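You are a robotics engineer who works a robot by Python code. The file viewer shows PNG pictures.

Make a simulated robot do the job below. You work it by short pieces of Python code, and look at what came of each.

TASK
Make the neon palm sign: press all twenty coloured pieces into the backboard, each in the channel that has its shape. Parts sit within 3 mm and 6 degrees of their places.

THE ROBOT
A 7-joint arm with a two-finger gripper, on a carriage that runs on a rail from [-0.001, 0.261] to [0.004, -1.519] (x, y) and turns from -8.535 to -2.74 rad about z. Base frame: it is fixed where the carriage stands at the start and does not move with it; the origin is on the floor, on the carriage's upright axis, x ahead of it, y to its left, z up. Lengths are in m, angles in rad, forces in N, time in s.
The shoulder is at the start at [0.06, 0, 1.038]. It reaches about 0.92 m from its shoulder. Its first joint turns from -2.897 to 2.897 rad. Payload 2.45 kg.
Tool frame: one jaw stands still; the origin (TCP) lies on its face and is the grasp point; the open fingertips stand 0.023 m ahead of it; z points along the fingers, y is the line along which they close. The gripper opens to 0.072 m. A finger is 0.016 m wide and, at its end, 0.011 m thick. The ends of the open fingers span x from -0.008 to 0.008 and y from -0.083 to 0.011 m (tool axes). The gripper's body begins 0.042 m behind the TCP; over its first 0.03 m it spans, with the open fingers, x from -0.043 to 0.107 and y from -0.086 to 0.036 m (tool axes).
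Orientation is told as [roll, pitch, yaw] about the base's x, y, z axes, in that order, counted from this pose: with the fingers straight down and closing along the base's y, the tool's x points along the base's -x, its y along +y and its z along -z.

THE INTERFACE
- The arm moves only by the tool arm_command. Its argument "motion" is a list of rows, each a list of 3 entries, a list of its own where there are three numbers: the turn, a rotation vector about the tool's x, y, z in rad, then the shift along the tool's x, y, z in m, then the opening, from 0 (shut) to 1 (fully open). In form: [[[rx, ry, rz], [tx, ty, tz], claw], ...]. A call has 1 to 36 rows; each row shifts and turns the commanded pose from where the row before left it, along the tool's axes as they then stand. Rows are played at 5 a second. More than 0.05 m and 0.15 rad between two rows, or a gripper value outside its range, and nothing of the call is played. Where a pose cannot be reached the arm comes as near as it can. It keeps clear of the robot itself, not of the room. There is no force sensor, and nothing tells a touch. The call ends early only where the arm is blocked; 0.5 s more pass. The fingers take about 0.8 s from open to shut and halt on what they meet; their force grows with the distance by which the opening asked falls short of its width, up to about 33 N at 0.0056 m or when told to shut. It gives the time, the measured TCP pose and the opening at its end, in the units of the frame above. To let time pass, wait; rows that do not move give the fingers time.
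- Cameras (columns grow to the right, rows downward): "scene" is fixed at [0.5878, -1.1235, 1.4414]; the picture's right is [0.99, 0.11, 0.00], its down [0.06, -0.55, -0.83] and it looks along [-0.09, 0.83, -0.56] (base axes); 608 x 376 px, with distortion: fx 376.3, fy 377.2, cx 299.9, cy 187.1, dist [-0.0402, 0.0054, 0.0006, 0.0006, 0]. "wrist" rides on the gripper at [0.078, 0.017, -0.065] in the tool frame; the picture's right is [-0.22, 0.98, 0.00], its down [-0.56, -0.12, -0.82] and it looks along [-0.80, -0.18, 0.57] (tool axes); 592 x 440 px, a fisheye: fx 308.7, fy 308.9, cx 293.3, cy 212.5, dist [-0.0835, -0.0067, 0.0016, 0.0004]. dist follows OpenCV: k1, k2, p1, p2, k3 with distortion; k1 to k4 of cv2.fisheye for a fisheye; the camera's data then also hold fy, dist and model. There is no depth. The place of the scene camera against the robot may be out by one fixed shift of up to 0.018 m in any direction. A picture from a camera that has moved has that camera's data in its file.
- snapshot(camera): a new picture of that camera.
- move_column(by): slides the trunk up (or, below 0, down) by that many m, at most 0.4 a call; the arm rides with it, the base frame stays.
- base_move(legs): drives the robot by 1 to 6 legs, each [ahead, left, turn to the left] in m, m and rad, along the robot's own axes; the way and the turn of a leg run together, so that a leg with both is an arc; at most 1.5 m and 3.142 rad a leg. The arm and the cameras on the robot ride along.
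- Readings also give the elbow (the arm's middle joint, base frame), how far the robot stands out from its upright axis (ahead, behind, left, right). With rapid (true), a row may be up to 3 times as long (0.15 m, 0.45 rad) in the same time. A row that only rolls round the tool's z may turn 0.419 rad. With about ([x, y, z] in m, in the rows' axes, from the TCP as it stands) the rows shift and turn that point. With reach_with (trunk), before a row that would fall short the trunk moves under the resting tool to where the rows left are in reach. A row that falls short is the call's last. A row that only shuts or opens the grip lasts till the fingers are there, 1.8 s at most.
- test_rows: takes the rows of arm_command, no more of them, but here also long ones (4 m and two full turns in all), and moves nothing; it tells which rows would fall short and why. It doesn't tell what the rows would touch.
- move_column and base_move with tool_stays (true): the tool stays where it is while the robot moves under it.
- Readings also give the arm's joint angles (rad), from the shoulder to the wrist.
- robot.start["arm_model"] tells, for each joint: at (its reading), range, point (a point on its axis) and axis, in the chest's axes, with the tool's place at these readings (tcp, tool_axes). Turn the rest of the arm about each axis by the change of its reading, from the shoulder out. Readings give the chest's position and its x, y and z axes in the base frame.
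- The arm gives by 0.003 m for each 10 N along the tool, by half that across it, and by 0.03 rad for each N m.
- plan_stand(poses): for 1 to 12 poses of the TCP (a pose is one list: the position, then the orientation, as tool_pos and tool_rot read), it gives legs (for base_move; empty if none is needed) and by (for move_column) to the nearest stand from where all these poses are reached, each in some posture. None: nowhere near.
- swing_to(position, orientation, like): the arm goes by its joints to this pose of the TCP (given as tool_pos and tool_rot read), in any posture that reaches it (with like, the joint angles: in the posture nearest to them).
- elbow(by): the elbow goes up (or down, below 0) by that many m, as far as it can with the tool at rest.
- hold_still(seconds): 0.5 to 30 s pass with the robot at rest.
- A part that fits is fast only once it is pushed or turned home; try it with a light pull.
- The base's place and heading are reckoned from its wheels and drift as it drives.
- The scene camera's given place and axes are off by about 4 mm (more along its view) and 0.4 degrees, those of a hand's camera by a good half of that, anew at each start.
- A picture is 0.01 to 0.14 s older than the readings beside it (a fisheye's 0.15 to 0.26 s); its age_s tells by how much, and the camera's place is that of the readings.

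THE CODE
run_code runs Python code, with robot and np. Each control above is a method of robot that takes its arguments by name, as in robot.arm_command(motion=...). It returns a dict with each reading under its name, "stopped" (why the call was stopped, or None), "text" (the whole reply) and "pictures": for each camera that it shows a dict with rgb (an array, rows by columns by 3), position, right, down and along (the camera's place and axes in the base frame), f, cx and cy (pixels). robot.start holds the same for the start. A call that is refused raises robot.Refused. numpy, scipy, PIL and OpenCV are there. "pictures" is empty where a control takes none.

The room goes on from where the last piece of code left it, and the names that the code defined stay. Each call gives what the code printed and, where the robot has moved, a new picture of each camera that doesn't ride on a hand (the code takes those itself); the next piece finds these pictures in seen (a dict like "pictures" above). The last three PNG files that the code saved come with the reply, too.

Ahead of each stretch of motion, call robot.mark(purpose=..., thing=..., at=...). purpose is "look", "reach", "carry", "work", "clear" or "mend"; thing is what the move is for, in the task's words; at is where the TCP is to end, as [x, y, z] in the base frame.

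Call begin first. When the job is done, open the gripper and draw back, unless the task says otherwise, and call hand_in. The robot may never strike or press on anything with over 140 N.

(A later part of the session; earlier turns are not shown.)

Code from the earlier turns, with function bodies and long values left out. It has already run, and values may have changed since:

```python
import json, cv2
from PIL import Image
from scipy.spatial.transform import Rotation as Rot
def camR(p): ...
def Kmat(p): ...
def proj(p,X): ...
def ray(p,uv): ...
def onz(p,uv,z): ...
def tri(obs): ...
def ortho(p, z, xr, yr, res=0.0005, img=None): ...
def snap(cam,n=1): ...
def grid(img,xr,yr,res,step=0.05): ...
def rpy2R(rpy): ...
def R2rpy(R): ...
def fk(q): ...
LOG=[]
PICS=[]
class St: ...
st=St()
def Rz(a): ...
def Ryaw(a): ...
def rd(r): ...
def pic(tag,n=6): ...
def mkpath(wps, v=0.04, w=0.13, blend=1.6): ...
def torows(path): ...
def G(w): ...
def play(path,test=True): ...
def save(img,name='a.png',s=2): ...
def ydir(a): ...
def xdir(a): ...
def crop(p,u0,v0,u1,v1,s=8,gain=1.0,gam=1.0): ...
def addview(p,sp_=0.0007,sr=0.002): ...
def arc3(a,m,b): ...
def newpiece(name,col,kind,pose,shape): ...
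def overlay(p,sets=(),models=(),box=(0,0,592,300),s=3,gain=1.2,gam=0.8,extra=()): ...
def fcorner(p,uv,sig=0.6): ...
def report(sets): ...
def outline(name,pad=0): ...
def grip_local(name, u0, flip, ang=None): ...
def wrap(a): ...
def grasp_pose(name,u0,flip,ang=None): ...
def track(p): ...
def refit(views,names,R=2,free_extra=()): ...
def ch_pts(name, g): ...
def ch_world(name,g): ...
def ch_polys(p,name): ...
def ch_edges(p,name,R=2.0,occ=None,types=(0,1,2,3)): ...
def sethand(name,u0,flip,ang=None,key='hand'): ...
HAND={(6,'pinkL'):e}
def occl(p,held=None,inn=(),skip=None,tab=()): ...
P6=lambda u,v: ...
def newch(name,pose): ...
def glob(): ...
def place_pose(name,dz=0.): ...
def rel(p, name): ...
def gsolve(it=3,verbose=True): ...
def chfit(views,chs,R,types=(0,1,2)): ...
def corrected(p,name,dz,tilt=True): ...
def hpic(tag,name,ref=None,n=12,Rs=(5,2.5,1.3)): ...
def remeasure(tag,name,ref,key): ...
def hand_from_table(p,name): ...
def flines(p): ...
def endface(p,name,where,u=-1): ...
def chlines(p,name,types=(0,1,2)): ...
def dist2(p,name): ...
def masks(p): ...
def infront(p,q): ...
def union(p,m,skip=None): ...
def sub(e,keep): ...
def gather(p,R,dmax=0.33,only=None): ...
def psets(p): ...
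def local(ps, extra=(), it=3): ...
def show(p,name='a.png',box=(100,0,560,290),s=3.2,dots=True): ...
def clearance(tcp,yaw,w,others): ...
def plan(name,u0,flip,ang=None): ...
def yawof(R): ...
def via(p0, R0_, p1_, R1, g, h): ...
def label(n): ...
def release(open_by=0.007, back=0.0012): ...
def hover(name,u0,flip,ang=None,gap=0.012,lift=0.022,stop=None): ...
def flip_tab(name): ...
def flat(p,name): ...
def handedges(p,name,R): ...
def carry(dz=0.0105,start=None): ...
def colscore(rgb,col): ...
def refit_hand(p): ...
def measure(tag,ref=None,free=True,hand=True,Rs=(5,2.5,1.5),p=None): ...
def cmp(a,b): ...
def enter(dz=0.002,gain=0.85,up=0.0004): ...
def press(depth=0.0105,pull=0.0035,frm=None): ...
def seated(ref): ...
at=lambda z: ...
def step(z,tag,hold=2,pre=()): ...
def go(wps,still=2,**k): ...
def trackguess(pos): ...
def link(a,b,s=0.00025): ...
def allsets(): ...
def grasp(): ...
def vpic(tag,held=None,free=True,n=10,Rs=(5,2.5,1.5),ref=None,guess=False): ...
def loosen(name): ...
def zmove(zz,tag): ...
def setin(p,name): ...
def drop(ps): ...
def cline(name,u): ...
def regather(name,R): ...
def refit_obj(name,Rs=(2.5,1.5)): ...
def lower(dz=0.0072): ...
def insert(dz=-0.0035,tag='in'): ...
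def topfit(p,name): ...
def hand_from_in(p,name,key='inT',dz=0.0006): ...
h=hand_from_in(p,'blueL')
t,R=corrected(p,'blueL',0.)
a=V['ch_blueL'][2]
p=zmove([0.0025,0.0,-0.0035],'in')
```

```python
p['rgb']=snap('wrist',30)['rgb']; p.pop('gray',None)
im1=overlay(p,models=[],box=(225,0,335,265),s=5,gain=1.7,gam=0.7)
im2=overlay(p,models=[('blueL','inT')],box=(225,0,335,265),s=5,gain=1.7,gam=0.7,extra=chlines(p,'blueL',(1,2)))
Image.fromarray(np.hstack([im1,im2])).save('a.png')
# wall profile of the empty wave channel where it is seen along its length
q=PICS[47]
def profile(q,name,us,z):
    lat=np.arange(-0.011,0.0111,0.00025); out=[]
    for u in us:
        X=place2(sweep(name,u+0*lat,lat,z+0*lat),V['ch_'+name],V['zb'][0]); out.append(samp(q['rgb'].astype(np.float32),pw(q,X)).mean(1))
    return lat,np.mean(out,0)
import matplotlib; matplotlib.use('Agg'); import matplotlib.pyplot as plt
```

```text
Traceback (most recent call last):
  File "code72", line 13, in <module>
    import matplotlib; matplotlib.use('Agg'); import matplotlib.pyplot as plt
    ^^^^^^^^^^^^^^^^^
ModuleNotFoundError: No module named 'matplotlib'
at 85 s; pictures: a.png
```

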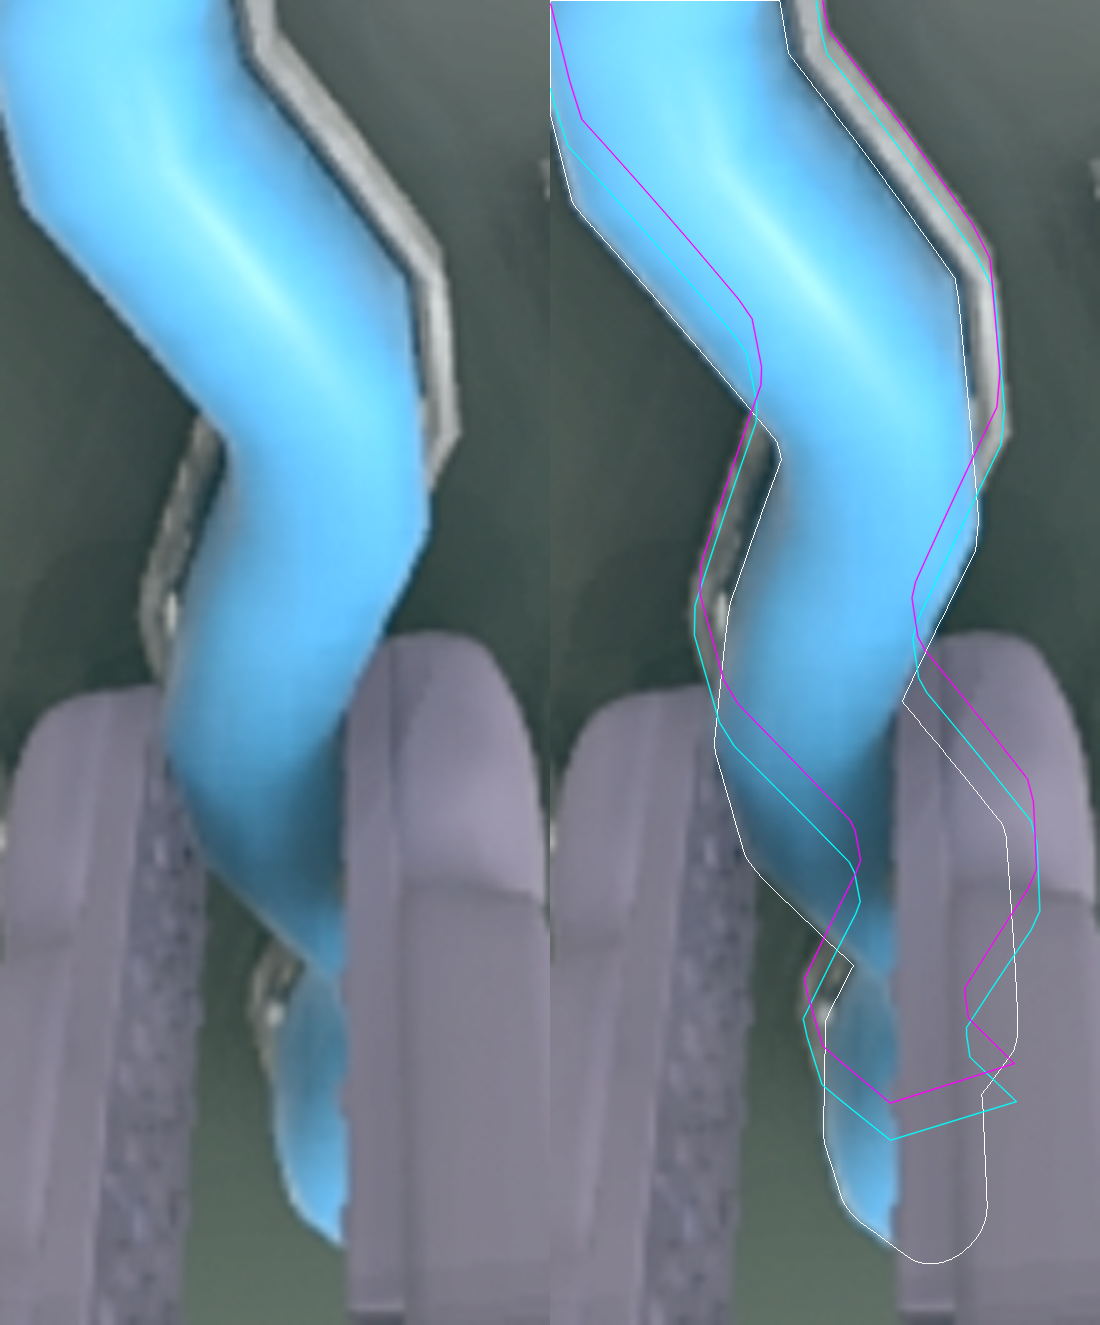

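```python
R0_=st.Rs.copy(); c=st.seat+R0_@F@V['hand_blueL'][:3]
def turned(da,z,dx=0,dy=0):
    Q=rz(da); return (c+Q@(st.seat-c)+[0,0,z]+dx*xdir(a)+dy*ydir(a),Q@R0_,0.)
play([turned(0.002,0.0032),turned(0.009,0.003),turned(0.009,0.002),turned(0.009,0.002),turned(0.009,0.002)])
p=measure('wig',ref=p,free=False,hand=False,Rs=(3,1.5)); topfit(p,'blueL')
```

```text
t 86.3 meas [ 0.4938 -0.2612  0.8863] rpy [-0.29 -2.35 96.77] w 0.0134 | meas-cmd mm [-0.2 -2.7  1.1] deg [ 0.22 -0.17 -0.63] | q [0.049, 0.773, 0.648, 1.97, -0.918, 0.723, -0.815] chest z 1.0374 stopped None
(55, 'blueL', 22, -0.22, 0.34) 
piece in channel mm [0.11 0.04 3.69] deg [0.09 0.68 0.28] track [-1.7 -5.8  1. ] hand [  -1.9   -3.7  -30.7   41.3   -0.9 3033.3] n 1573
upper-edge fit [ 0.1  0.   4.3  2.2 11.5 -5.2] sd [0.3 0.1 0.2 9.4 4.1 1.7] n 46
at 86 s; pictures: scene
```

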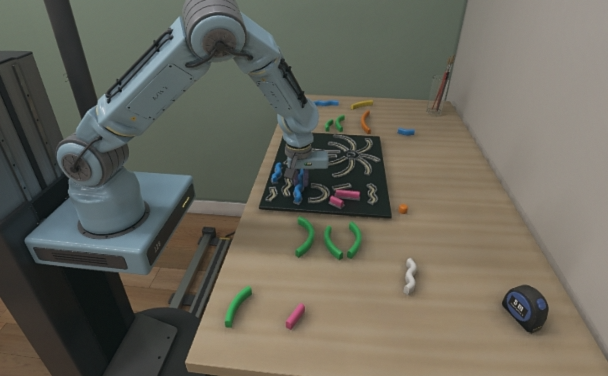

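```python
robot.mark(purpose='mend',thing=label('blueL'),at=place_pose('blueL',0.)[0].round(4).tolist())
play([turned(0.006,0.005)]+[turned(0.006,0.0075)]*3)
p=vpic('clear_blueL','blueL',ref=p,free=False,Rs=(3,1.5),n=24); p['free']=True
def fullhand(p,name,sig=(0.001,0.001,0.0003,0.02,0.02,0.03)):
    for k in [k for k,x in HAND.items() if x is None or 'hand_'+name in x['deps']]: del HAND[k]
    PRI['hand_'+name]=(V['hand_'+name].copy(),np.array(sig))
    for R in (3,1.5,1.5): e=handedges(p,name,R); sd=solve([e],['hand_'+name],2)
    st.cur['h0']=V['hand_'+name].copy(); print(V['hand_'+name]*1e3,sd['hand_'+name]*1e3); return e
e=fullhand(p,'blueL'); report([e]); print(rel(p,'blueL'),track(p)[0]*1e3); topfit(p,'blueL'); st.cur['pl']=p
Image.fromarray(np.hstack([overlay(p,[e],models=[],box=(225,0,335,265),s=5,gain=1.7,gam=0.7),overlay(p,models=[('blueL','hand')],box=(225,0,335,265),s=5,gain=1.7,gam=0.7,extra=chlines(p,'blueL',(1,2)))])).save('a.png')
for i in (17,20,41,46,47,53,56):
    q=PICS[i]; 
    s=[x for x in psets(q) if x.get('where')=='ch']
    print(i,[(x['name'],len(x['M']),round(float(x['res']().mean()),2),round(float(x['res']().std()),2)) for x in s])
```

```text
t 87.2 meas [ 0.4931 -0.2608  0.8877] rpy [ 0.29 -2.29 97.06] w 0.0134 | meas-cmd mm [-0.9 -2.3 -3. ] deg [ 0.09  0.39 -0.15] | q [0.054, 0.773, 0.656, 1.965, -0.911, 0.74, -0.834] chest z 1.0373 stopped None
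[  -1.9409   -3.6872  -30.2202   41.1706  -10.7127 3023.6546] [0.1688 0.0644 0.1775 4.5303 7.9374 1.1748]
(56, 'blueL', 86, -0.39, 1.02) 
(array([-0.0792, -0.3891,  6.0303]), array([-0.7687,  0.4972,  0.0148])) [-1.7999 -5.4536 -2.6133]
upper-edge fit [ -0.   -0.5   6.4 -11.2   8.   -0.1] sd [0.3 0.1 0.3 9.5 4.8 1.8] n 41
17 []
20 [('pinkL', 15, 0.07, 0.08), ('pinkM', 91, -0.02, 0.08), ('pinkS', 66, 0.04, 0.12), ('blueL', 12, -0.06, 0.12), ('sun', 293, -0.04, 0.39), ('blueX', 246, 0.15, 0.3), ('blueM', 142, 0.02, 0.1), ('blueS', 61, -0.04, 0.23), ('white', 21, 0.1, 0.2)]
41 [('pinkM', 63, 0.12, 0.2), ('blueL', 83, -0.0, 0.07), ('sun', 88, 0.01, 0.19), ('blueX', 310, -0.02, 0.21), ('blueM', 38, -0.13, 0.24), ('F1', 146, 0.0, 0.19), ('F2', 123, 0.04, 0.16), ('T1', 41, 0.19, 0.26), ('T2', 66, 0.02, 0.2), ('isl', 111, -0.03, 0.23)]
46 [('pinkL', 34, 0.0, 0.05), ('pinkM', 136, 0.13, 0.2), ('pinkS', 43, 0.07, 0.1), ('blueL', 22, -0.11, 0.21), ('sun', 306, -0.04, 0.26), ('blueX', 351, -0.06, 0.15), ('blueM', 21, -0.01, 0.21), ('blueS', 144, 0.05, 0.16), ('white', 85, 0.05, 0.19), ('F2', 157, 0.05, 0.24), ('F3', 66, 0.1, 0.31), ('T2', 10, 0.06, 0.12), ('isl', 57, -0.07, 0.15)]
47 [('pinkL', 48, 0.02, 0.05), ('pinkM', 127, 0.12, 0.3), ('pinkS', 31, 0.11, 0.09), ('blueL', 16, -0.15, 0.23), ('sun', 334, -0.05, 0.28), ('blueX', 343, -0.07, 0.18), ('blueM', 22, 0.04, 0.2), ('blueS', 171, 0.05, 0.17), ('white', 59, 0.07, 0.19), ('F2', 158, 0.02, 0.19), ('F3', 65, 0.09, 0.26), ('isl', 33, -0.08, 0.18)]
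53 [('pinkL', 51, 0.03, 0.05), ('pinkM', 121, 0.11, 0.27), ('pinkS', 29, 0.07, 0.11), ('blueL', 19, -0.1, 0.22), ('sun', 338, -0.04, 0.29), ('blueX', 345, -0.07, 0.17), ('blueM', 22, 0.09, 0.2), ('blueS', 173, 0.05, 0.22), ('white', 56, 0.07, 0.17), ('F1', 14, 0.16, 0.43), ('F2', 169, 0.02, 0.21), ('F3', 67, 0.13, 0.29), ('T2', 9, -0.01, 0.09), ('isl', 37, -0.08, 0.19)]
56 [('pinkL', 53, 0.02, 0.05), ('pinkM', 120, 0.12, 0.28), ('pinkS', 28, 0.11, 0.12), ('blueL', 23, -0.16, 0.3), ('sun', 339, -0.05, 0.29), ('blueX', 338, -0.07, 0.17), ('blueM', 23, 0.09, 0.22), ('blueS', 167, 0.05, 0.19), ('white', 54, 0.08, 0.2), ('F1', 17, 0.27, 0.25), ('F2', 172, 0.06, 0.22), ('F3', 70, 0.06, 0.41), ('T2', 9, 0.06, 0.11), ('isl', 38, -0.08, 0.2)]
at 87 s; pictures: scene, a.png
```

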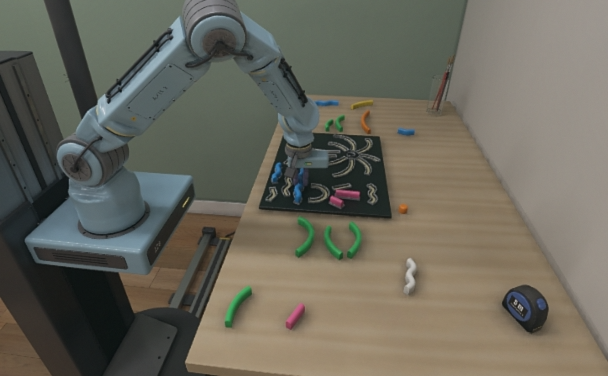

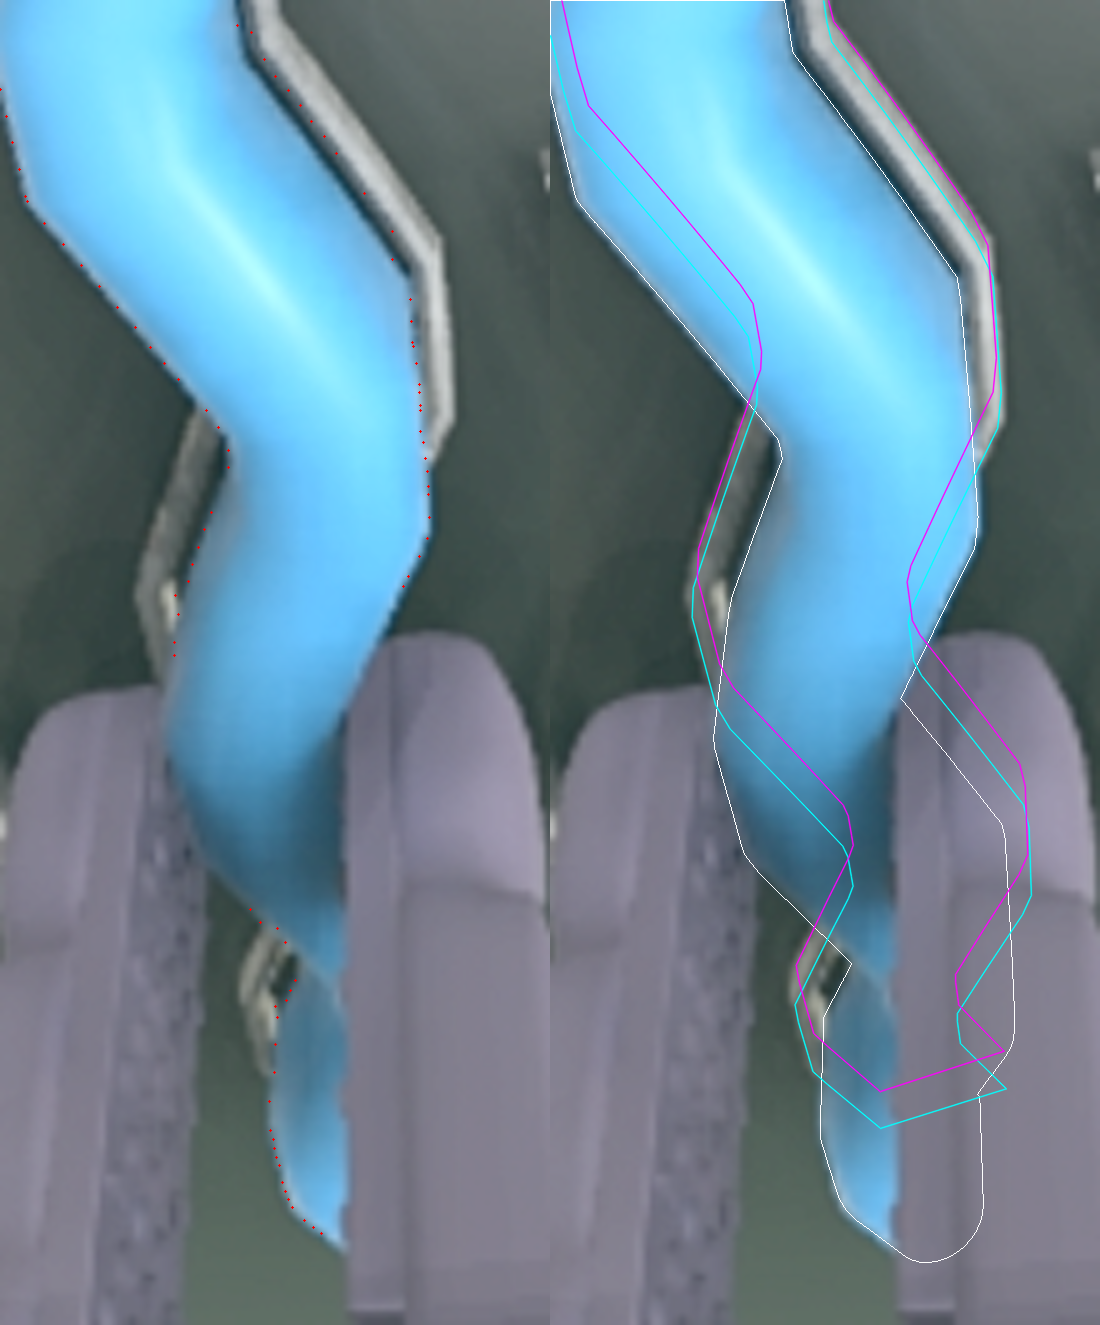

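```python
def pose_for(p,name,dx=0,dy=0,dz=0,pitch=0,dyaw=0):
    # commanded pose that puts the held piece at this pose in its channel, judged from picture p
    h=V['hand_'+name]; q=V['ch_'+name]; Q=rz(q[2]); R=Q@rv([0,0,dyaw])@rv([0,pitch,0])@rv(h[3:]).T@F
    t=np.array([q[0],q[1],V['zb'][0]])+Q@[dx,dy,dz]-R@F@h[:3]; Rt,tt=toolpose(p)
    return (p['cp']+(t-tt),R@Rt.T@p['cR'],0.)
robot.mark(purpose='work',thing=label('blueL'),at=place_pose('blueL',0.)[0].round(4).tolist())
pf=p
play([pose_for(pf,'blueL',0.00035,0.0001,0.007,0.022)]+[pose_for(pf,'blueL',0.00035,0.0001,0.0042,0.04)]*3)
p=measure('dip',ref=p,free=False,hand=False,Rs=(4,2.2,1.5)); topfit(p,'blueL')
```

```text
t 88.3 meas [ 0.4919 -0.2602  0.8906] rpy [-0.97 -3.61 97.06] w 0.0134 | meas-cmd mm [-2.2 -0.4  1.8] deg [-0.24  0.07 -0.18] | q [0.082, 0.773, 0.686, 1.981, -0.937, 0.71, -0.803] chest z 1.0375 stopped None
(57, 'blueL', 23, -0.08, 0.24) 
piece in channel mm [-1.38  0.18  8.7 ] deg [ 0.38  1.94 -0.15] track [-1.9 -3.5  1.9] hand [  -1.9   -3.7  -30.2   41.2  -10.7 3023.7] n 1606
upper-edge fit [-1.5  0.2  8.7  8.3 36.2 -0.3] sd [0.3 0.1 0.3 9.5 4.6 1.9] n 47
at 88 s; pictures: scene
```

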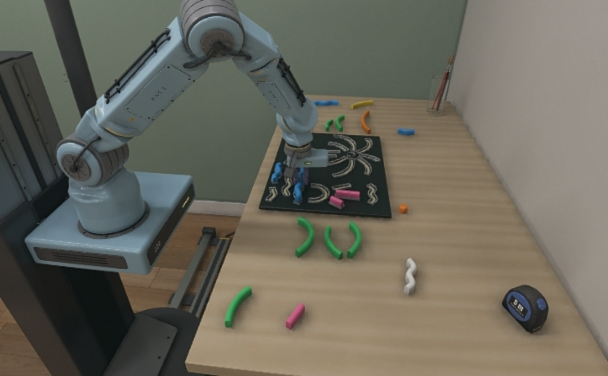

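```python
Q=rz(-0.0097)
for q in PICS[41:]:
    L=[l for l in LOG if np.allclose(l['cp'],q['cp']) and np.allclose(l['mp'],q['mp'])][-1]
    f,fR,_=fk(q['q']); f=Q@f+[0.002,-0.4548,1.0385]
    print(q['idx'],q['tag'][:9].ljust(9),'cmd',q['cp'],'seen',(track(q)[0]*1e3).round(1),'read',((q['mp']-q['cp'])*1e3).round(1),'fk',((f-q['cp'])*1e3).round(1),'base',L['base'],'chest',q['chest'],'q',q['q'][[0,2,4,6]],'rot',np.degrees(track(q)[1]).round(2))
```

```text
41 over_blue cmd [ 0.422  -0.2032  0.8937] seen [-1.3 -3.2  0.9] read [-0.6 -0.2  1.4] fk [ 1.  -0.8  1.8] base [0.0023, -0.4559, -0.011] chest [ 0.0006 -0.4557  1.0383] q [-0.148  0.621 -0.901 -0.497] rot [ 0.35 -0.03  0.02]
42 in_blueM  cmd [ 0.422  -0.2013  0.8797] seen [-1.3 -3.7  3.9] read [-0.9 -0.8  3.9] fk [ 1.1 -0.6  4.2] base [0.0023, -0.4559, -0.011] chest [ 0.0018 -0.4541  1.0388] q [-0.162  0.613 -0.949 -0.447] rot [ 0.1  -0.29 -0.16]
43 pull_blue cmd [ 0.422  -0.2013  0.8842] seen [-1.2 -3.2 -0.4] read [0.6 0.  0.6] fk [ 1.1 -0.5  0.6] base [0.0023, -0.4559, -0.011] chest [ 0.0021 -0.4536  1.0385] q [-0.161  0.614 -0.946 -0.45 ] rot [ 0.19 -0.25 -0.11]
44 pull_blue cmd [ 0.422  -0.2013  0.8852] seen [-1.1 -3.2 -1.3] read [ 0.6  0.  -0.4] fk [ 1.1 -0.5 -0.4] base [0.0023, -0.4559, -0.011] chest [ 0.0021 -0.4537  1.0386] q [-0.161  0.614 -0.946 -0.45 ] rot [ 0.19 -0.23 -0.1 ]
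45 hover_in_ cmd [ 0.4917 -0.2613  0.9034] seen [-1.3 -5.6  0.1] read [ 0.8 -3.7  0.2] fk [ 0.9 -2.5  0.5] base [0.0023, -0.4559, -0.011] chest [ 0.0018 -0.4539  1.0387] q [ 0.038  0.644 -0.901 -0.744] rot [ 0.14 -0.15  0.02]
46 lifted_bl cmd [ 0.4945 -0.2589  0.8959] seen [-0.8 -3.3  0.3] read [ 0.3 -0.2  0.6] fk [ 1.2 -0.3  1. ] base [0.0023, -0.4559, -0.011] chest [ 0.0019 -0.4539  1.0386] q [ 0.014  0.627 -0.909 -0.737] rot [-0.24 -0.22  0.08]
47 low_blueL cmd [ 0.493  -0.2603  0.8894] seen [-0.5 -3.5 -0.7] read [ 0.  -1.1 -1.4] fk [ 1.5 -1.1 -0.1] base [0.0023, -0.4559, -0.011] chest [ 0.0018 -0.454   1.0387] q [ 0.035  0.642 -0.927 -0.81 ] rot [ 0.08 -0.03 -0.02]
48 in_blueL  cmd [ 0.4927 -0.2601  0.8797] seen [-0.6 -4.   4.8] read [ 1.7 -1.3  4.5] fk [ 1.8 -1.8  4.8] base [0.0023, -0.4559, -0.011] chest [ 0.0015 -0.4542  1.0388] q [ 0.016  0.621 -0.944 -0.784] rot [-0.31 -0.3  -0.09]
49 press_blu cmd [ 0.4927 -0.2601  0.8757] seen [-0.7 -4.   8.7] read [ 1.7 -1.3  8.4] fk [ 2.3 -1.2  8.2] base [0.0023, -0.4559, -0.011] chest [ 0.0018 -0.4549  1.0391] q [ 0.016  0.621 -0.942 -0.785] rot [-0.2  -0.36 -0.09]
50 pull_blue cmd [ 0.4927 -0.2601  0.8869] seen [-1.  -4.1 -0.8] read [ 1.2 -2.3 -0.1] fk [ 1.5 -1.2  0.4] base [0.0023, -0.4559, -0.011] chest [ 0.0016 -0.4552  1.0374] q [ 0.023  0.63  -0.934 -0.799] rot [-0.12  0.03 -0.09]
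51 in_blueL  cmd [ 0.4932 -0.2594  0.8797] seen [-1.3 -4.5  4.3] read [-1.6 -1.1  4.2] fk [ 1.  -1.4  4.5] base [0.0023, -0.4559, -0.011] chest [ 0.0016 -0.4556  1.0388] q [ 0.024  0.628 -0.935 -0.791] rot [-0.24 -0.09 -0.09]
52 free_blue cmd [ 0.4937 -0.2593  0.8874] seen [-1.4 -5.  -1.8] read [ 0.3 -2.4 -0.8] fk [ 0.3 -1.6 -1.3] base [0.0023, -0.4559, -0.011] chest [ 0.0021 -0.4553  1.0389] q [ 0.038  0.641 -0.923 -0.806] rot [-0.48 -0.03 -0.16]
53 free_blue cmd [ 0.4939 -0.2584  0.888 ] seen [-1.6 -5.5 -0.8] read [-0.8 -2.1  0.3] fk [-0.1 -2.3 -0.7] base [0.0023, -0.456, -0.011] chest [ 0.0021 -0.4554  1.039 ] q [ 0.049  0.651 -0.916 -0.815] rot [-0.18  0.04 -0.32]
54 in_blueL  cmd [ 0.494  -0.2584  0.8797] seen [-1.7 -5.7  6.4] read [-0.3 -2.8  6.5] fk [ 0.5 -1.4  6.2] base [0.0023, -0.456, -0.011] chest [-0.0003 -0.4569  1.0394] q [ 0.047  0.648 -0.918 -0.808] rot [ 0.18 -0.2  -0.44]
55 wig_blueL cmd [ 0.494  -0.2585  0.8852] seen [-1.7 -5.8  1. ] read [-0.2 -2.7  1.1] fk [ 1.  -2.5  1.5] base [0.0023, -0.456, -0.011] chest [ 0.0001 -0.4556  1.0374] q [ 0.049  0.648 -0.918 -0.815] rot [ 0.1  -0.18 -0.62]
56 clear_blu cmd [ 0.494  -0.2585  0.8907] seen [-1.8 -5.5 -2.6] read [-0.9 -2.3 -3. ] fk [ 0.6 -2.5 -1.9] base [0.0023, -0.4559, -0.011] chest [ 0.0003 -0.4553  1.0373] q [ 0.054  0.656 -0.911 -0.834] rot [-0.07  0.3  -0.17]
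57 dip_blueL cmd [ 0.4941 -0.2598  0.8888] seen [-1.9 -3.5  1.9] read [-2.2 -0.4  1.8] fk [ 0.7 -0.3  2. ] base [0.0023, -0.4559, -0.011] chest [-0.0002 -0.4551  1.0375] q [ 0.082  0.686 -0.937 -0.803] rot [-0.41 -0.08 -0.31]
at 88 s; pictures: none, as the robot has not moved
```

```python
def nudge(tag,dx=0,dy=0,dz=0,dyaw=0,pre=None,fit=True):
    name=st.cur['name']; a=V['ch_'+name][2]; t=st.p+dx*xdir(a)+dy*ydir(a)+[0,0,dz]; R=rz(dyaw)@st.R
    play(([(st.p+[0,0,pre],st.R,0.)] if pre is not None else [])+[(t,R,0.)]*3)
    p=measure(tag,ref=st.cur['pl'],free=False,hand=False,Rs=(4,2.2,1.5))
    if fit: topfit(p,name)
    return p
p=nudge('adj',0.0012,0,0.0028,pre=0.003)
```

```text
t 89.1 meas [ 0.495  -0.2619  0.892 ] rpy [-1.09 -4.01 97.46] w 0.0134 | meas-cmd mm [ 0.9 -0.9  0.4] deg [0.17 0.01 0.22] | q [0.093, 0.771, 0.693, 1.984, -0.932, 0.707, -0.813] chest z 1.0386 stopped None
(58, 'blueL', 21, -0.17, 0.27) 
piece in channel mm [-0.29  0.87 10.18] deg [0.33 2.45 0.31] track [-1.2 -3.7  0.5] hand [  -1.9   -3.7  -30.2   41.2  -10.7 3023.7] n 1595
upper-edge fit [-0.3  0.8 10.4  6.1 36.   5.5] sd [0.3 0.1 0.2 9.4 4.4 1.8] n 51
at 89 s; pictures: scene
```

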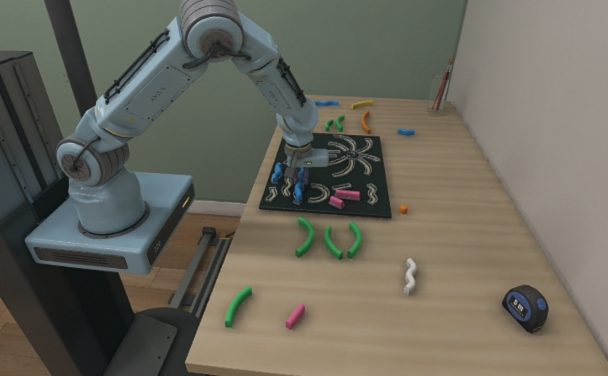

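```python
p=nudge('adj',0.0006,-0.0009,-0.001,-0.005)
```

```text
t 89.8 meas [ 0.4928 -0.2621  0.8911] rpy [-1.09 -4.01 96.83] w 0.0134 | meas-cmd mm [-0.4 -0.5  0.5] deg [ 0.17  0.01 -0.13] | q [0.089, 0.771, 0.689, 1.984, -0.932, 0.703, -0.803] chest z 1.0386 stopped None
(59, 'blueL', 24, -0.12, 0.3) 
piece in channel mm [-0.62  0.69  8.95] deg [ 0.31  2.43 -0.15] track [-0.5 -2.7  0.3] hand [  -1.9   -3.7  -30.2   41.2  -10.7 3023.7] n 1601
upper-edge fit [-0.5  0.6  9.3  5.5 33.7 -2.4] sd [0.3 0.1 0.2 9.3 4.4 1.8] n 48
at 90 s; pictures: scene
```

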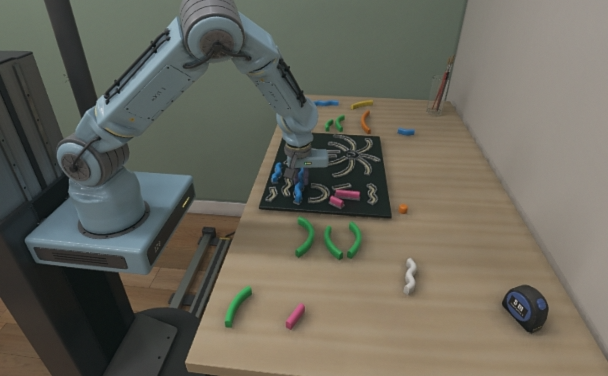

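```python
def est(p,name):
    a,b=rel(p,name); return a/1e3,np.radians(b)
def centre(tx=0.,ty=0.,tol=0.00028,n=4,z=None):
    name=st.cur['name']; p=st.cur['pl']
    for i in range(n):
        a,b=est(p,name); ex,ey=a[0]-tx,a[1]-ty; L=slen(name)/2 if KIND[name]!='dot' else 0
        if max(abs(ex),abs(ey))<tol and abs(ey)+abs(b[2])*L<tol*1.6: break
        p=nudge('adj',-ex,-ey,0 if z is None else z-a[2],-b[2] if abs(b[2])*L>0.00012 else 0,fit=False)
    return p
p=centre(0.0002,0.); topfit(p,'blueL')
```

```text
t 90.5 meas [ 0.4927 -0.2625  0.8903] rpy [-1.09 -4.01 96.83] w 0.0134 | meas-cmd mm [ 0.1 -0.  -0.3] deg [ 0.17  0.01 -0.28] | q [0.093, 0.768, 0.688, 1.993, -0.932, 0.698, -0.799] chest z 1.0386 stopped None
(60, 'blueL', 28, -0.11, 0.25) 
piece in channel mm [ 0.99 -0.83  8.71] deg [ 0.33  2.45 -0.16] track [-1.3 -3.5  0.1] hand [  -1.9   -3.7  -30.2   41.2  -10.7 3023.7] n 1599
t 91.2 meas [ 0.4931 -0.2617  0.8924] rpy [-1.15 -3.95 97.4 ] w 0.0134 | meas-cmd mm [-0.3 -0.   1.8] deg [ 0.12 -0.06  0.13] | q [0.093, 0.77, 0.691, 1.988, -0.932, 0.703, -0.81] chest z 1.0386 stopped None
(61, 'blueL', 23, 0.12, 0.45) 
piece in channel mm [0.05 0.17 9.73] deg [0.31 2.42 0.31] track [-1.1 -3.4  1.1] hand [  -1.9   -3.7  -30.2   41.2  -10.7 3023.7] n 1592
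t 91.9 meas [ 0.4929 -0.2616  0.8922] rpy [-1.09 -3.95 96.83] w 0.0134 | meas-cmd mm [-0.3  0.2  1.6] deg [ 0.12 -0.   -0.12] | q [0.091, 0.77, 0.688, 1.988, -0.93, 0.702, -0.801] chest z 1.0386 stopped None
(62, 'blueL', 27, -0.07, 0.24) 
piece in channel mm [-0.08 -0.29  9.05] deg [ 0.31  2.45 -0.16] track [-1.4 -3.1  0.4] hand [  -1.9   -3.7  -30.2   41.2  -10.7 3023.7] n 1602
t 92.6 meas [ 0.493  -0.2617  0.8923] rpy [-1.09 -3.95 96.83] w 0.0134 | meas-cmd mm [-0.5  0.4  1.7] deg [ 0.12 -0.   -0.28] | q [0.091, 0.77, 0.688, 1.988, -0.93, 0.702, -0.801] chest z 1.0386 stopped None
(63, 'blueL', 27, -0.07, 0.21) 
piece in channel mm [ 0.04 -0.22  9.1 ] deg [ 0.33  2.44 -0.18] track [-1.7 -3.   0.5] hand [  -1.9   -3.7  -30.2   41.2  -10.7 3023.7] n 1610
upper-edge fit [ 0.2 -0.4  9.5  6.8 34.2 -0.6] sd [0.3 0.1 0.2 9.3 4.6 1.8] n 50
at 93 s; pictures: scene
```

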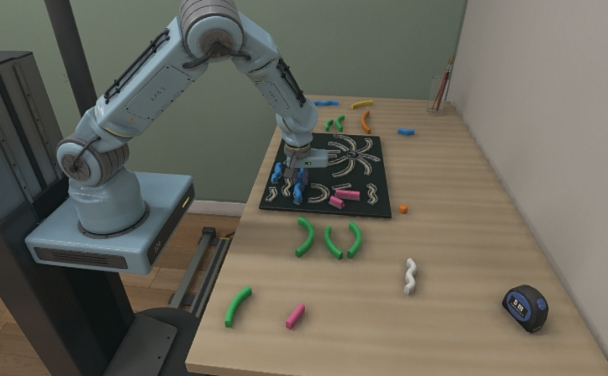

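```python
p=nudge('dip',0.0002,0.0003,-0.005,0.002,pre=-0.002)
```

```text
t 93.5 meas [ 0.4932 -0.2617  0.8874] rpy [-1.03 -3.61 97.23] w 0.0134 | meas-cmd mm [-0.6  0.6  1.8] deg [-0.23  0.01  0.01] | q [0.08, 0.778, 0.677, 1.986, -0.941, 0.7, -0.799] chest z 1.0386 stopped None
(64, 'blueL', 23, -0.08, 0.26) 
piece in channel mm [0.83 0.01 4.14] deg [0.23 1.96 0.14] track [-1.7 -3.3  0.5] hand [  -1.9   -3.7  -30.2   41.2  -10.7 3023.7] n 1586
upper-edge fit [ 0.8 -0.   4.2  4.9 16.7  2.2] sd [0.3 0.1 0.3 9.5 5.1 2. ] n 44
at 94 s; pictures: scene
```

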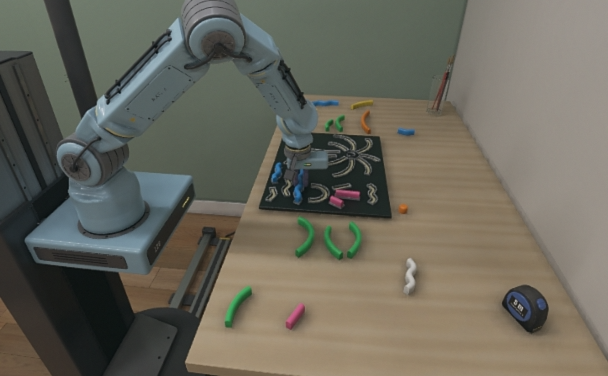

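```python
p=nudge('dip',-0.0007,0.0006,-0.001,0.)
```

```text
t 94.2 meas [ 0.4933 -0.2619  0.8845] rpy [-0.97 -3.5  97.06] w 0.0134 | meas-cmd mm [-1.1 -0.3 -0.1] deg [-0.35  0.06 -0.16] | q [0.077, 0.78, 0.674, 1.984, -0.942, 0.7, -0.796] chest z 1.0386 stopped None
(65, 'blueL', 23, -0.18, 0.4) 
piece in channel mm [0.65 0.14 3.04] deg [0.24 1.86 0.07] track [-2.2 -3.8  0.4] hand [  -1.9   -3.7  -30.2   41.2  -10.7 3023.7] n 1577
upper-edge fit [ 0.9  0.1  3.3  4.4  3.2 -0. ] sd [0.3 0.1 0.2 9.5 4.5 1.9] n 45
at 94 s; pictures: scene
```

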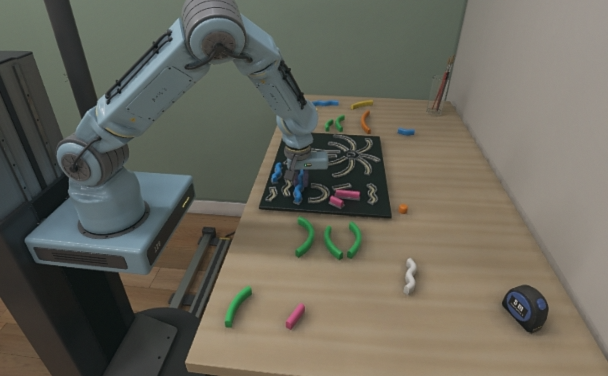

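```python
p=nudge('dip',-0.0011,0.0004,-0.0008,0.)
```

```text
t 94.9 meas [ 0.4943 -0.262   0.8846] rpy [-0.69 -3.38 97.06] w 0.0134 | meas-cmd mm [-0.5 -1.5  0.8] deg [-0.5   0.32 -0.14] | q [0.075, 0.784, 0.672, 1.979, -0.941, 0.707, -0.799] chest z 1.0386 stopped None
(66, 'blueL', 24, -0.14, 0.33) 
piece in channel mm [0.68 0.05 2.28] deg [ 0.02  1.71 -0.  ] track [-2.5 -4.8  0.5] hand [  -1.9   -3.7  -30.2   41.2  -10.7 3023.7] n 1584
upper-edge fit [ 1.1 -0.1  2.7  0.4 -8.5 -1.9] sd [0.3 0.1 0.2 9.4 4.4 1.9] n 50
at 95 s; pictures: scene
```

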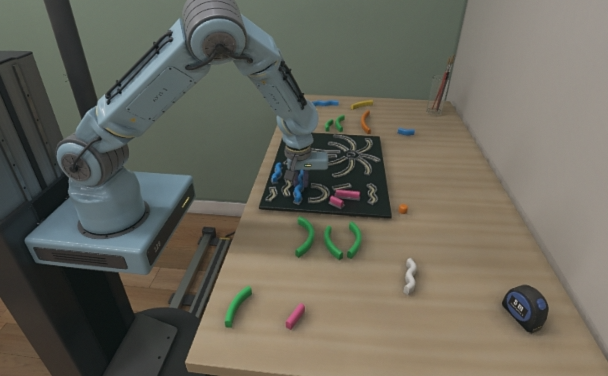

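```python
p=nudge('dip',-0.0016,0.0003,0.0,0.)
```

```text
t 95.6 meas [ 0.4944 -0.262   0.8846] rpy [-0.57 -3.38 96.94] w 0.0134 | meas-cmd mm [-0.7 -3.1  0.8] deg [-0.52  0.44 -0.25] | q [0.073, 0.785, 0.672, 1.979, -0.941, 0.709, -0.799] chest z 1.0388 stopped None
(67, 'blueL', 23, -0.06, 0.26) 
piece in channel mm [ 0.64 -0.03  2.03] deg [-0.08  1.66 -0.  ] track [-2.8 -6.4  0.2] hand [  -1.9   -3.7  -30.2   41.2  -10.7 3023.7] n 1577
upper-edge fit [  1.1  -0.1   2.3  -2.4 -12.8  -1.7] sd [0.3 0.1 0.3 9.5 4.7 1.8] n 46
at 96 s; pictures: scene
```

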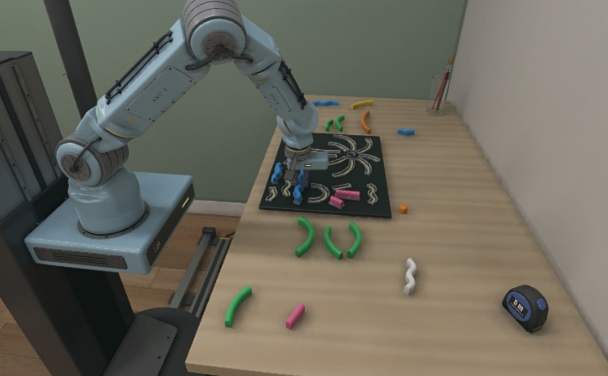

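```python
a=V['ch_blueL'][2]; t=st.p+0.0020*xdir(a)-0.0010*ydir(a); st.seat=t-[0,0,0.0021]; st.Rs=st.R
p=zmove([0.001,-0.005,-0.0125],'press'); topfit(p,'blueL')
```

```text
t 96.7 meas [ 0.4929 -0.2628  0.8813] rpy [-1.78 -4.07 97.29] w 0.0134 | meas-cmd mm [-1.2 -1.9 12.1] deg [ 0.32 -0.67  0.01] | q [0.075, 0.784, 0.665, 1.991, -0.948, 0.668, -0.778] chest z 1.0381 stopped None
(68, 'blueL', 28, -0.1, 0.29) 
piece in channel mm [ 0.34 -0.07  1.07] deg [0.91 2.55 0.18] track [-2.4 -4.5 13.8] hand [  -1.9   -3.7  -30.2   41.2  -10.7 3023.7] n 1595
upper-edge fit [  1.2  -0.    2.5  15.9 -15.3  -2.3] sd [0.3 0.1 0.2 9.5 4.3 1.9] n 37
at 97 s; pictures: scene
```

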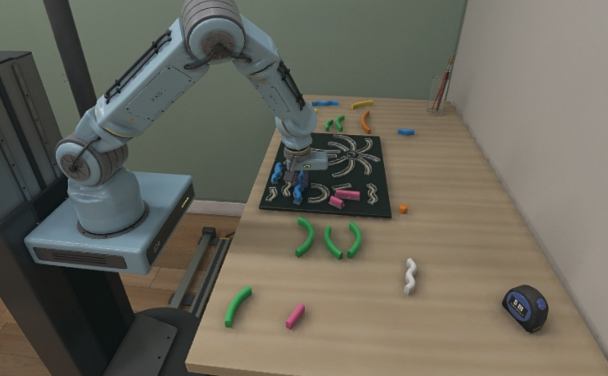

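```python
h=hand_from_in(p,'blueL'); V['hand_blueL'][:]=h; print(h*1e3)
robot.mark(purpose='mend',thing=label('blueL'),at=place_pose('blueL',0.)[0].round(4).tolist())
play([(st.seat+[0,0,0.0005],st.Rs,0.),(st.seat+[0,0,0.0035],st.Rs,0.)]+[(st.seat+[0,0,0.0035]-0.0016*xdir(a),st.Rs,0.)]*3)
p=measure('free',ref=p,free=False,hand=False,Rs=(4,2.2,1.5)); topfit(p,'blueL')
```

```text
[  -2.7723   -3.6368  -29.3074  131.4811  -15.912  3016.3143]
t 97.8 meas [ 0.4941 -0.2611  0.8851] rpy [-0.92 -3.72 97.29] w 0.0134 | meas-cmd mm [ 0.  -1.8 -0.1] deg [-0.13  0.14  0.07] | q [0.079, 0.78, 0.674, 1.984, -0.935, 0.695, -0.801] chest z 1.0387 stopped None
(69, 'blueL', 22, -0.18, 0.35) 
piece in channel mm [0.48 0.26 3.98] deg [ 0.17 -1.24 -0.09] track [-1.7 -5.2 -0.1] hand [  -2.8   -3.6  -29.3  131.5  -15.9 3016.3] n 1584
upper-edge fit [  0.5   0.2   4.9   0.8 -21.2  -5.4] sd [0.2 0.1 0.2 9.  3.7 1.6] n 52
at 98 s; pictures: scene
```

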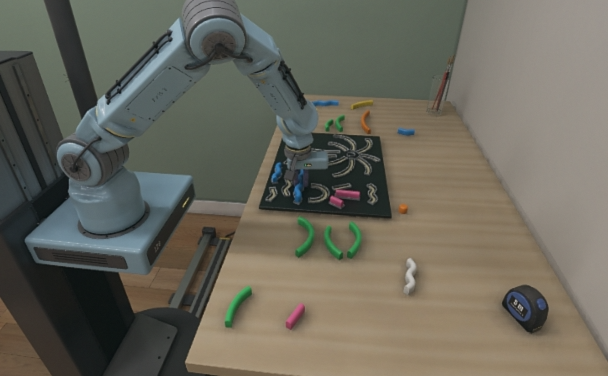

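```python
p=nudge('adj',-0.0009,0.0001,-0.0012,0.004)
```

```text
t 98.5 meas [ 0.494  -0.2612  0.8847] rpy [-1.15 -3.9  97.35] w 0.0134 | meas-cmd mm [-0.2 -2.8  0.7] deg [ 0.07 -0.06 -0.11] | q [0.077, 0.78, 0.672, 1.986, -0.935, 0.688, -0.796] chest z 1.0388 stopped None
(70, 'blueL', 23, -0.18, 0.32) 
piece in channel mm [0.47 0.25 3.66] deg [ 0.35 -1.06 -0.1 ] track [-1.9 -6.2  0.8] hand [  -2.8   -3.6  -29.3  131.5  -15.9 3016.3] n 1593
upper-edge fit [  0.5   0.2   4.6   5.7 -18.5  -5.5] sd [0.2 0.1 0.2 9.2 4.1 1.7] n 51
at 99 s; pictures: scene
```

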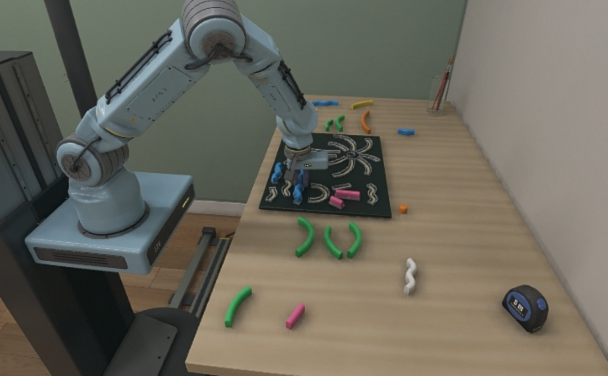

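```python
def topfit2(p,name,init,vmax=1.35,sig=(0.001,0.001,0.002,0.005,0.02,0.02)):
    setp('inT_'+name,init,sig)
    for R in (4,2,1.5):
        e=sub(piece_edges(p,name,'inT',R),lambda e:(np.abs(e['g'][:,1])<vmax)&(np.abs(e['g'][:,2])==1)); e['wt']=0.4; sd=solve([e],['inT_'+name],3)
    print(p['idx'],p['tag'],(V['inT_'+name]*1e3).round(2),'sd',(sd['inT_'+name]*1e3).round(1),'n',len(e['M']),'res',e['res']().mean().round(2),e['res']().std().round(2)); return e
drop(list(range(48,56))+list(range(57,70)))
for i in (17,18,19,20,30): 
    for k in [k for k in HAND if k[0]==i]: del HAND[k]
hsave=V['hand_blueL'].copy()
for i in (21,23,27,31):
    q=PICS[i]; V['hand_blueL'][:]=np.array([0.6,-11.4,-31.4,10,1.4,32.8])/1e3
    for R in (2,1.5): ss=gather(q,R); solve(ss,['v%d'%i],3)
    topfit2(q,'blueL',[0,0,0.001,0,0,0])
drop((21,23,27,31)); V['hand_blueL'][:]=hsave
for i in (35,41,44,45):
    try: topfit2(PICS[i],'blueL',[0,0.0004,0.001,0,0,0])
    except Exception as ex: print(i,'no edges')
for i in (44,45,46,47,56): topfit2(PICS[i],'blueM',[0,0,0.001,0,0,0])
print(V['sec'],V['bias'],V['cs'])
```

```text
21 enter_blueL [ 0.23 -0.39  1.95 -0.25 -1.58 -6.57] sd [0.2 0.2 0.4 5.  6.2 4.1] n 45 res -0.01 0.19
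23 press_blueL [-0.14 -0.17  0.35  0.22  7.93 -9.36] sd [0.2 0.2 0.4 5.  6.1 3.8] n 50 res 0.02 0.22
27 stair_blueL [ 0.02 -0.17  0.33  0.08  6.66 -9.09] sd [0.2 0.2 0.4 5.  6.2 3.9] n 49 res -0.05 0.38
31 press3_blueL [ 0.27  0.08  0.47  0.11  5.93 -6.98] sd [0.2 0.2 0.4 5.  6.2 3.8] n 49 res -0.02 0.28
35 over_pinkS [-0.27  0.4   0.96  0.27 -1.66  5.53] sd [ 0.7  0.8  1.2  5.  17.1 12.2] n 18 res -0.04 0.18
41 over_blueM [ 0.25  0.33  1.08  0.77 -4.82 -5.04] sd [0.3 0.6 0.6 4.7 7.3 8.2] n 79 res 0.01 0.14
44 pull_blueM [ 0.27  0.43  0.99  0.91 -6.86 -6.06] sd [0.3 0.7 0.5 4.7 6.7 8.6] n 77 res -0.0 0.11
45 hover_in_blueL [  0.71   0.47   1.36   0.2  -17.9   -5.9 ] sd [0.3 0.1 0.3 4.9 6.4 2.3] n 70 res -0.05 0.26
44 pull_blueM [ 0.77 -0.66  2.57  0.22  0.24  8.77] sd [ 0.5  0.2  0.3  4.9 14.3  9.4] n 27 res -0.04 0.17
45 hover_in_blueL [ 0.54 -0.06  1.5   0.06  1.25 -7.01] sd [0.8 0.3 0.5 5.  5.4 3.6] n 57 res -0.11 0.32
46 lifted_blueL [ 0.44 -0.04  1.43 -0.   -0.69 -4.97] sd [0.8 0.3 0.5 4.9 5.1 3.8] n 59 res -0.12 0.43
47 low_blueL [ 0.37  0.07  1.39  1.04 -0.61 -4.68] sd [0.8 0.3 0.4 4.9 4.4 3.8] n 62 res -0.06 0.22
56 clear_blueL [ 0.3   0.03  1.3   1.33  1.55 -5.64] sd [0.8 0.4 0.4 4.9 4.4 3.9] n 62 res -0.08 0.29
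[0.0116 0.0138 0.0193] [-0.0894] [0.003  0.0003 0.0085 0.0052 0.0065 0.0072 0.0025 0.001 ]
at 99 s; pictures: none, as the robot has not moved
```

```python
def facemap(p,name,where,u,s=0.00005):
    f,_=piece_proj(p,name,where); lat=np.arange(-0.009,0.009,s); z=np.arange(0.023,-0.002,-s); LA,Z=np.meshgrid(lat,z)
    uv=f(sweep(name,np.full(LA.size,float(u)),LA.ravel(),Z.ravel())).reshape(LA.shape+(2,)).astype(np.float32)
    im=cv2.remap(p['rgb'],uv[...,0],uv[...,1],cv2.INTER_CUBIC).astype(np.float32); im=np.ascontiguousarray(np.clip((im/im.max())**0.8*255,0,255).astype(np.uint8))
    for y in (-0.006,0,0.006):
        for zz in (0,0.014,0.020): cv2.circle(im,(int((y+0.009)/s),int((0.023-zz)/s)),2,(255,255,0),-1)
    return im
Image.fromarray(np.hstack([facemap(PICS[4],'blueL','tab',-1),facemap(PICS[4],'gA','tab',-1),facemap(PICS[3],'gA','tab',-1),facemap(PICS[46],'blueM','in',1),facemap(PICS[33],'pinkS','tab',-1)])).save('a.png')
```

```text
at 99 s; pictures: a.png
```

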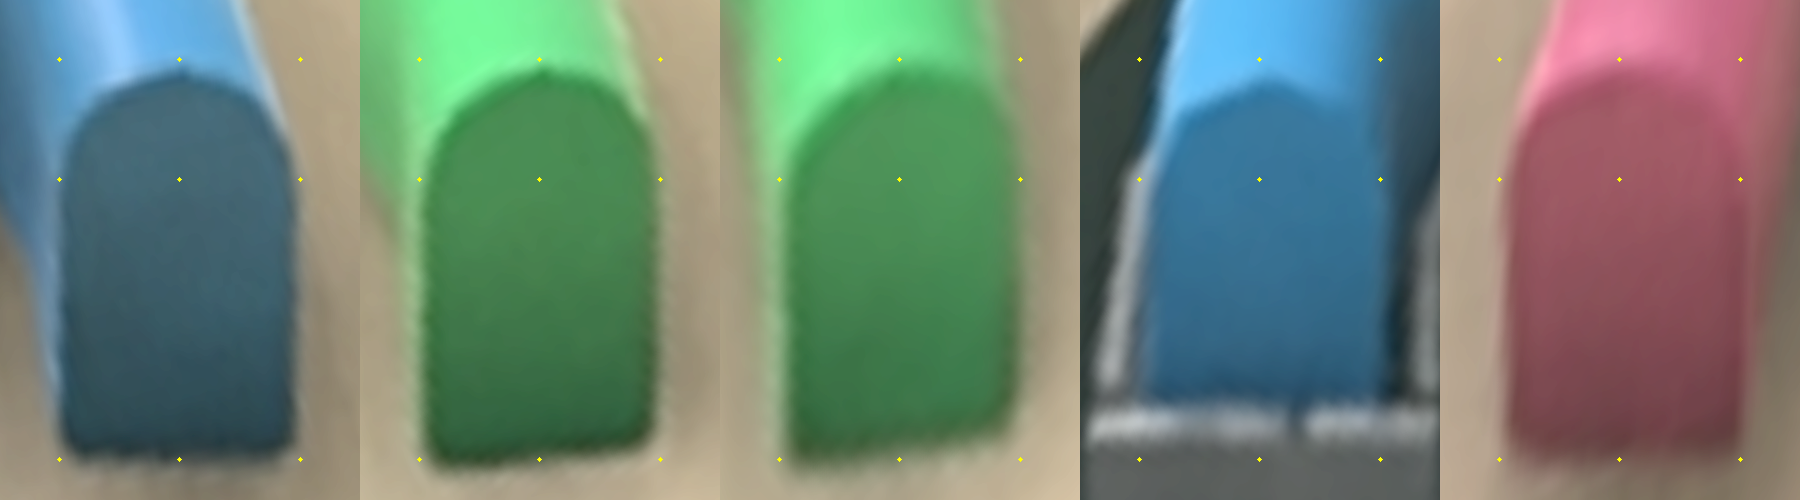

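```python
for gam in (1.0,1.5,2.2):
    out=[]
    for q in [PICS[i] for i in (33,34,39,40,35,41,45,47,20,3,16)]:
        im=(q['rgb'].astype(float)/255)**gam; res=[]
        for rows,u0 in ((range(192,200),None),(range(225,235),None)):
            es=[];cs=[]
            for v in rows:
                uc=int(round(333+ (v-190)*0.16 )); pr=im[v,uc-6:uc+9]; d=np.linalg.norm(np.diff(pr,axis=0),axis=1); j=int(np.clip(d.argmax(),3,len(d)-4))
                a_,b_=pr[j-2],pr[j+3]; dd=a_-b_; al=(pr[j-2:j+4]-b_)@dd/(dd@dd); es.append(uc-6+j-2+al.sum()-0.5); cs.append((b_.mean()/a_.mean())**(1/gam))
            res.append((round(np.mean(es),2),round(np.mean(cs),2)))
        out.append((q['idx'],res))
    print('gamma',gam); [print('  ',o[0],[(float(a_),float(b_)) for a_,b_ in o[1]]) for o in out]
```

```text
gamma 1.0
   33 [(337.56, 2.89), (343.48, 0.36)]
   34 [(337.57, 2.75), (342.53, 2.78)]
   39 [(337.56, 2.11), (342.56, 2.2)]
   40 [(337.65, 1.74), (342.51, 1.93)]
   35 [(337.61, 0.93), (342.57, 2.59)]
   41 [(337.96, 0.51), (343.3, 0.62)]
   45 [(338.11, 0.36), (343.21, 0.5)]
   47 [(338.13, 0.32), (343.28, 0.47)]
   20 [(337.47, 2.44), (342.46, 2.17)]
   3 [(337.57, 3.88), (342.53, 3.28)]
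   16 [(337.55, 3.44), (342.51, 2.89)]
gamma 1.5
   33 [(337.65, 2.91), (343.5, 0.36)]
   34 [(337.67, 2.77), (342.66, 2.75)]
   39 [(337.64, 2.12), (342.7, 2.17)]
   40 [(337.7, 1.76), (342.63, 1.92)]
   35 [(337.61, 0.93), (342.69, 2.57)]
   41 [(337.89, 0.51), (343.26, 0.62)]
   45 [(338.04, 0.36), (343.15, 0.51)]
   47 [(338.02, 0.32), (343.22, 0.47)]
   20 [(337.53, 2.44), (342.56, 2.12)]
   3 [(337.77, 4.0), (342.67, 3.24)]
   16 [(337.65, 3.47), (342.66, 2.8)]
gamma 2.2
   33 [(337.77, 2.93), (343.47, 0.36)]
   34 [(337.79, 2.79), (342.81, 2.72)]
   39 [(337.73, 2.15), (342.84, 2.19)]
   40 [(337.81, 1.78), (342.75, 1.94)]
   35 [(336.79, 0.92), (342.84, 2.56)]
   41 [(337.78, 0.52), (343.21, 0.62)]
   45 [(337.99, 0.36), (343.06, 0.51)]
   47 [(337.94, 0.33), (343.15, 0.47)]
   20 [(337.62, 2.43), (342.68, 2.09)]
   3 [(338.02, 4.13), (342.85, 3.21)]
   16 [(337.8, 3.5), (342.82, 2.82)]
at 99 s; pictures: none, as the robot has not moved
```

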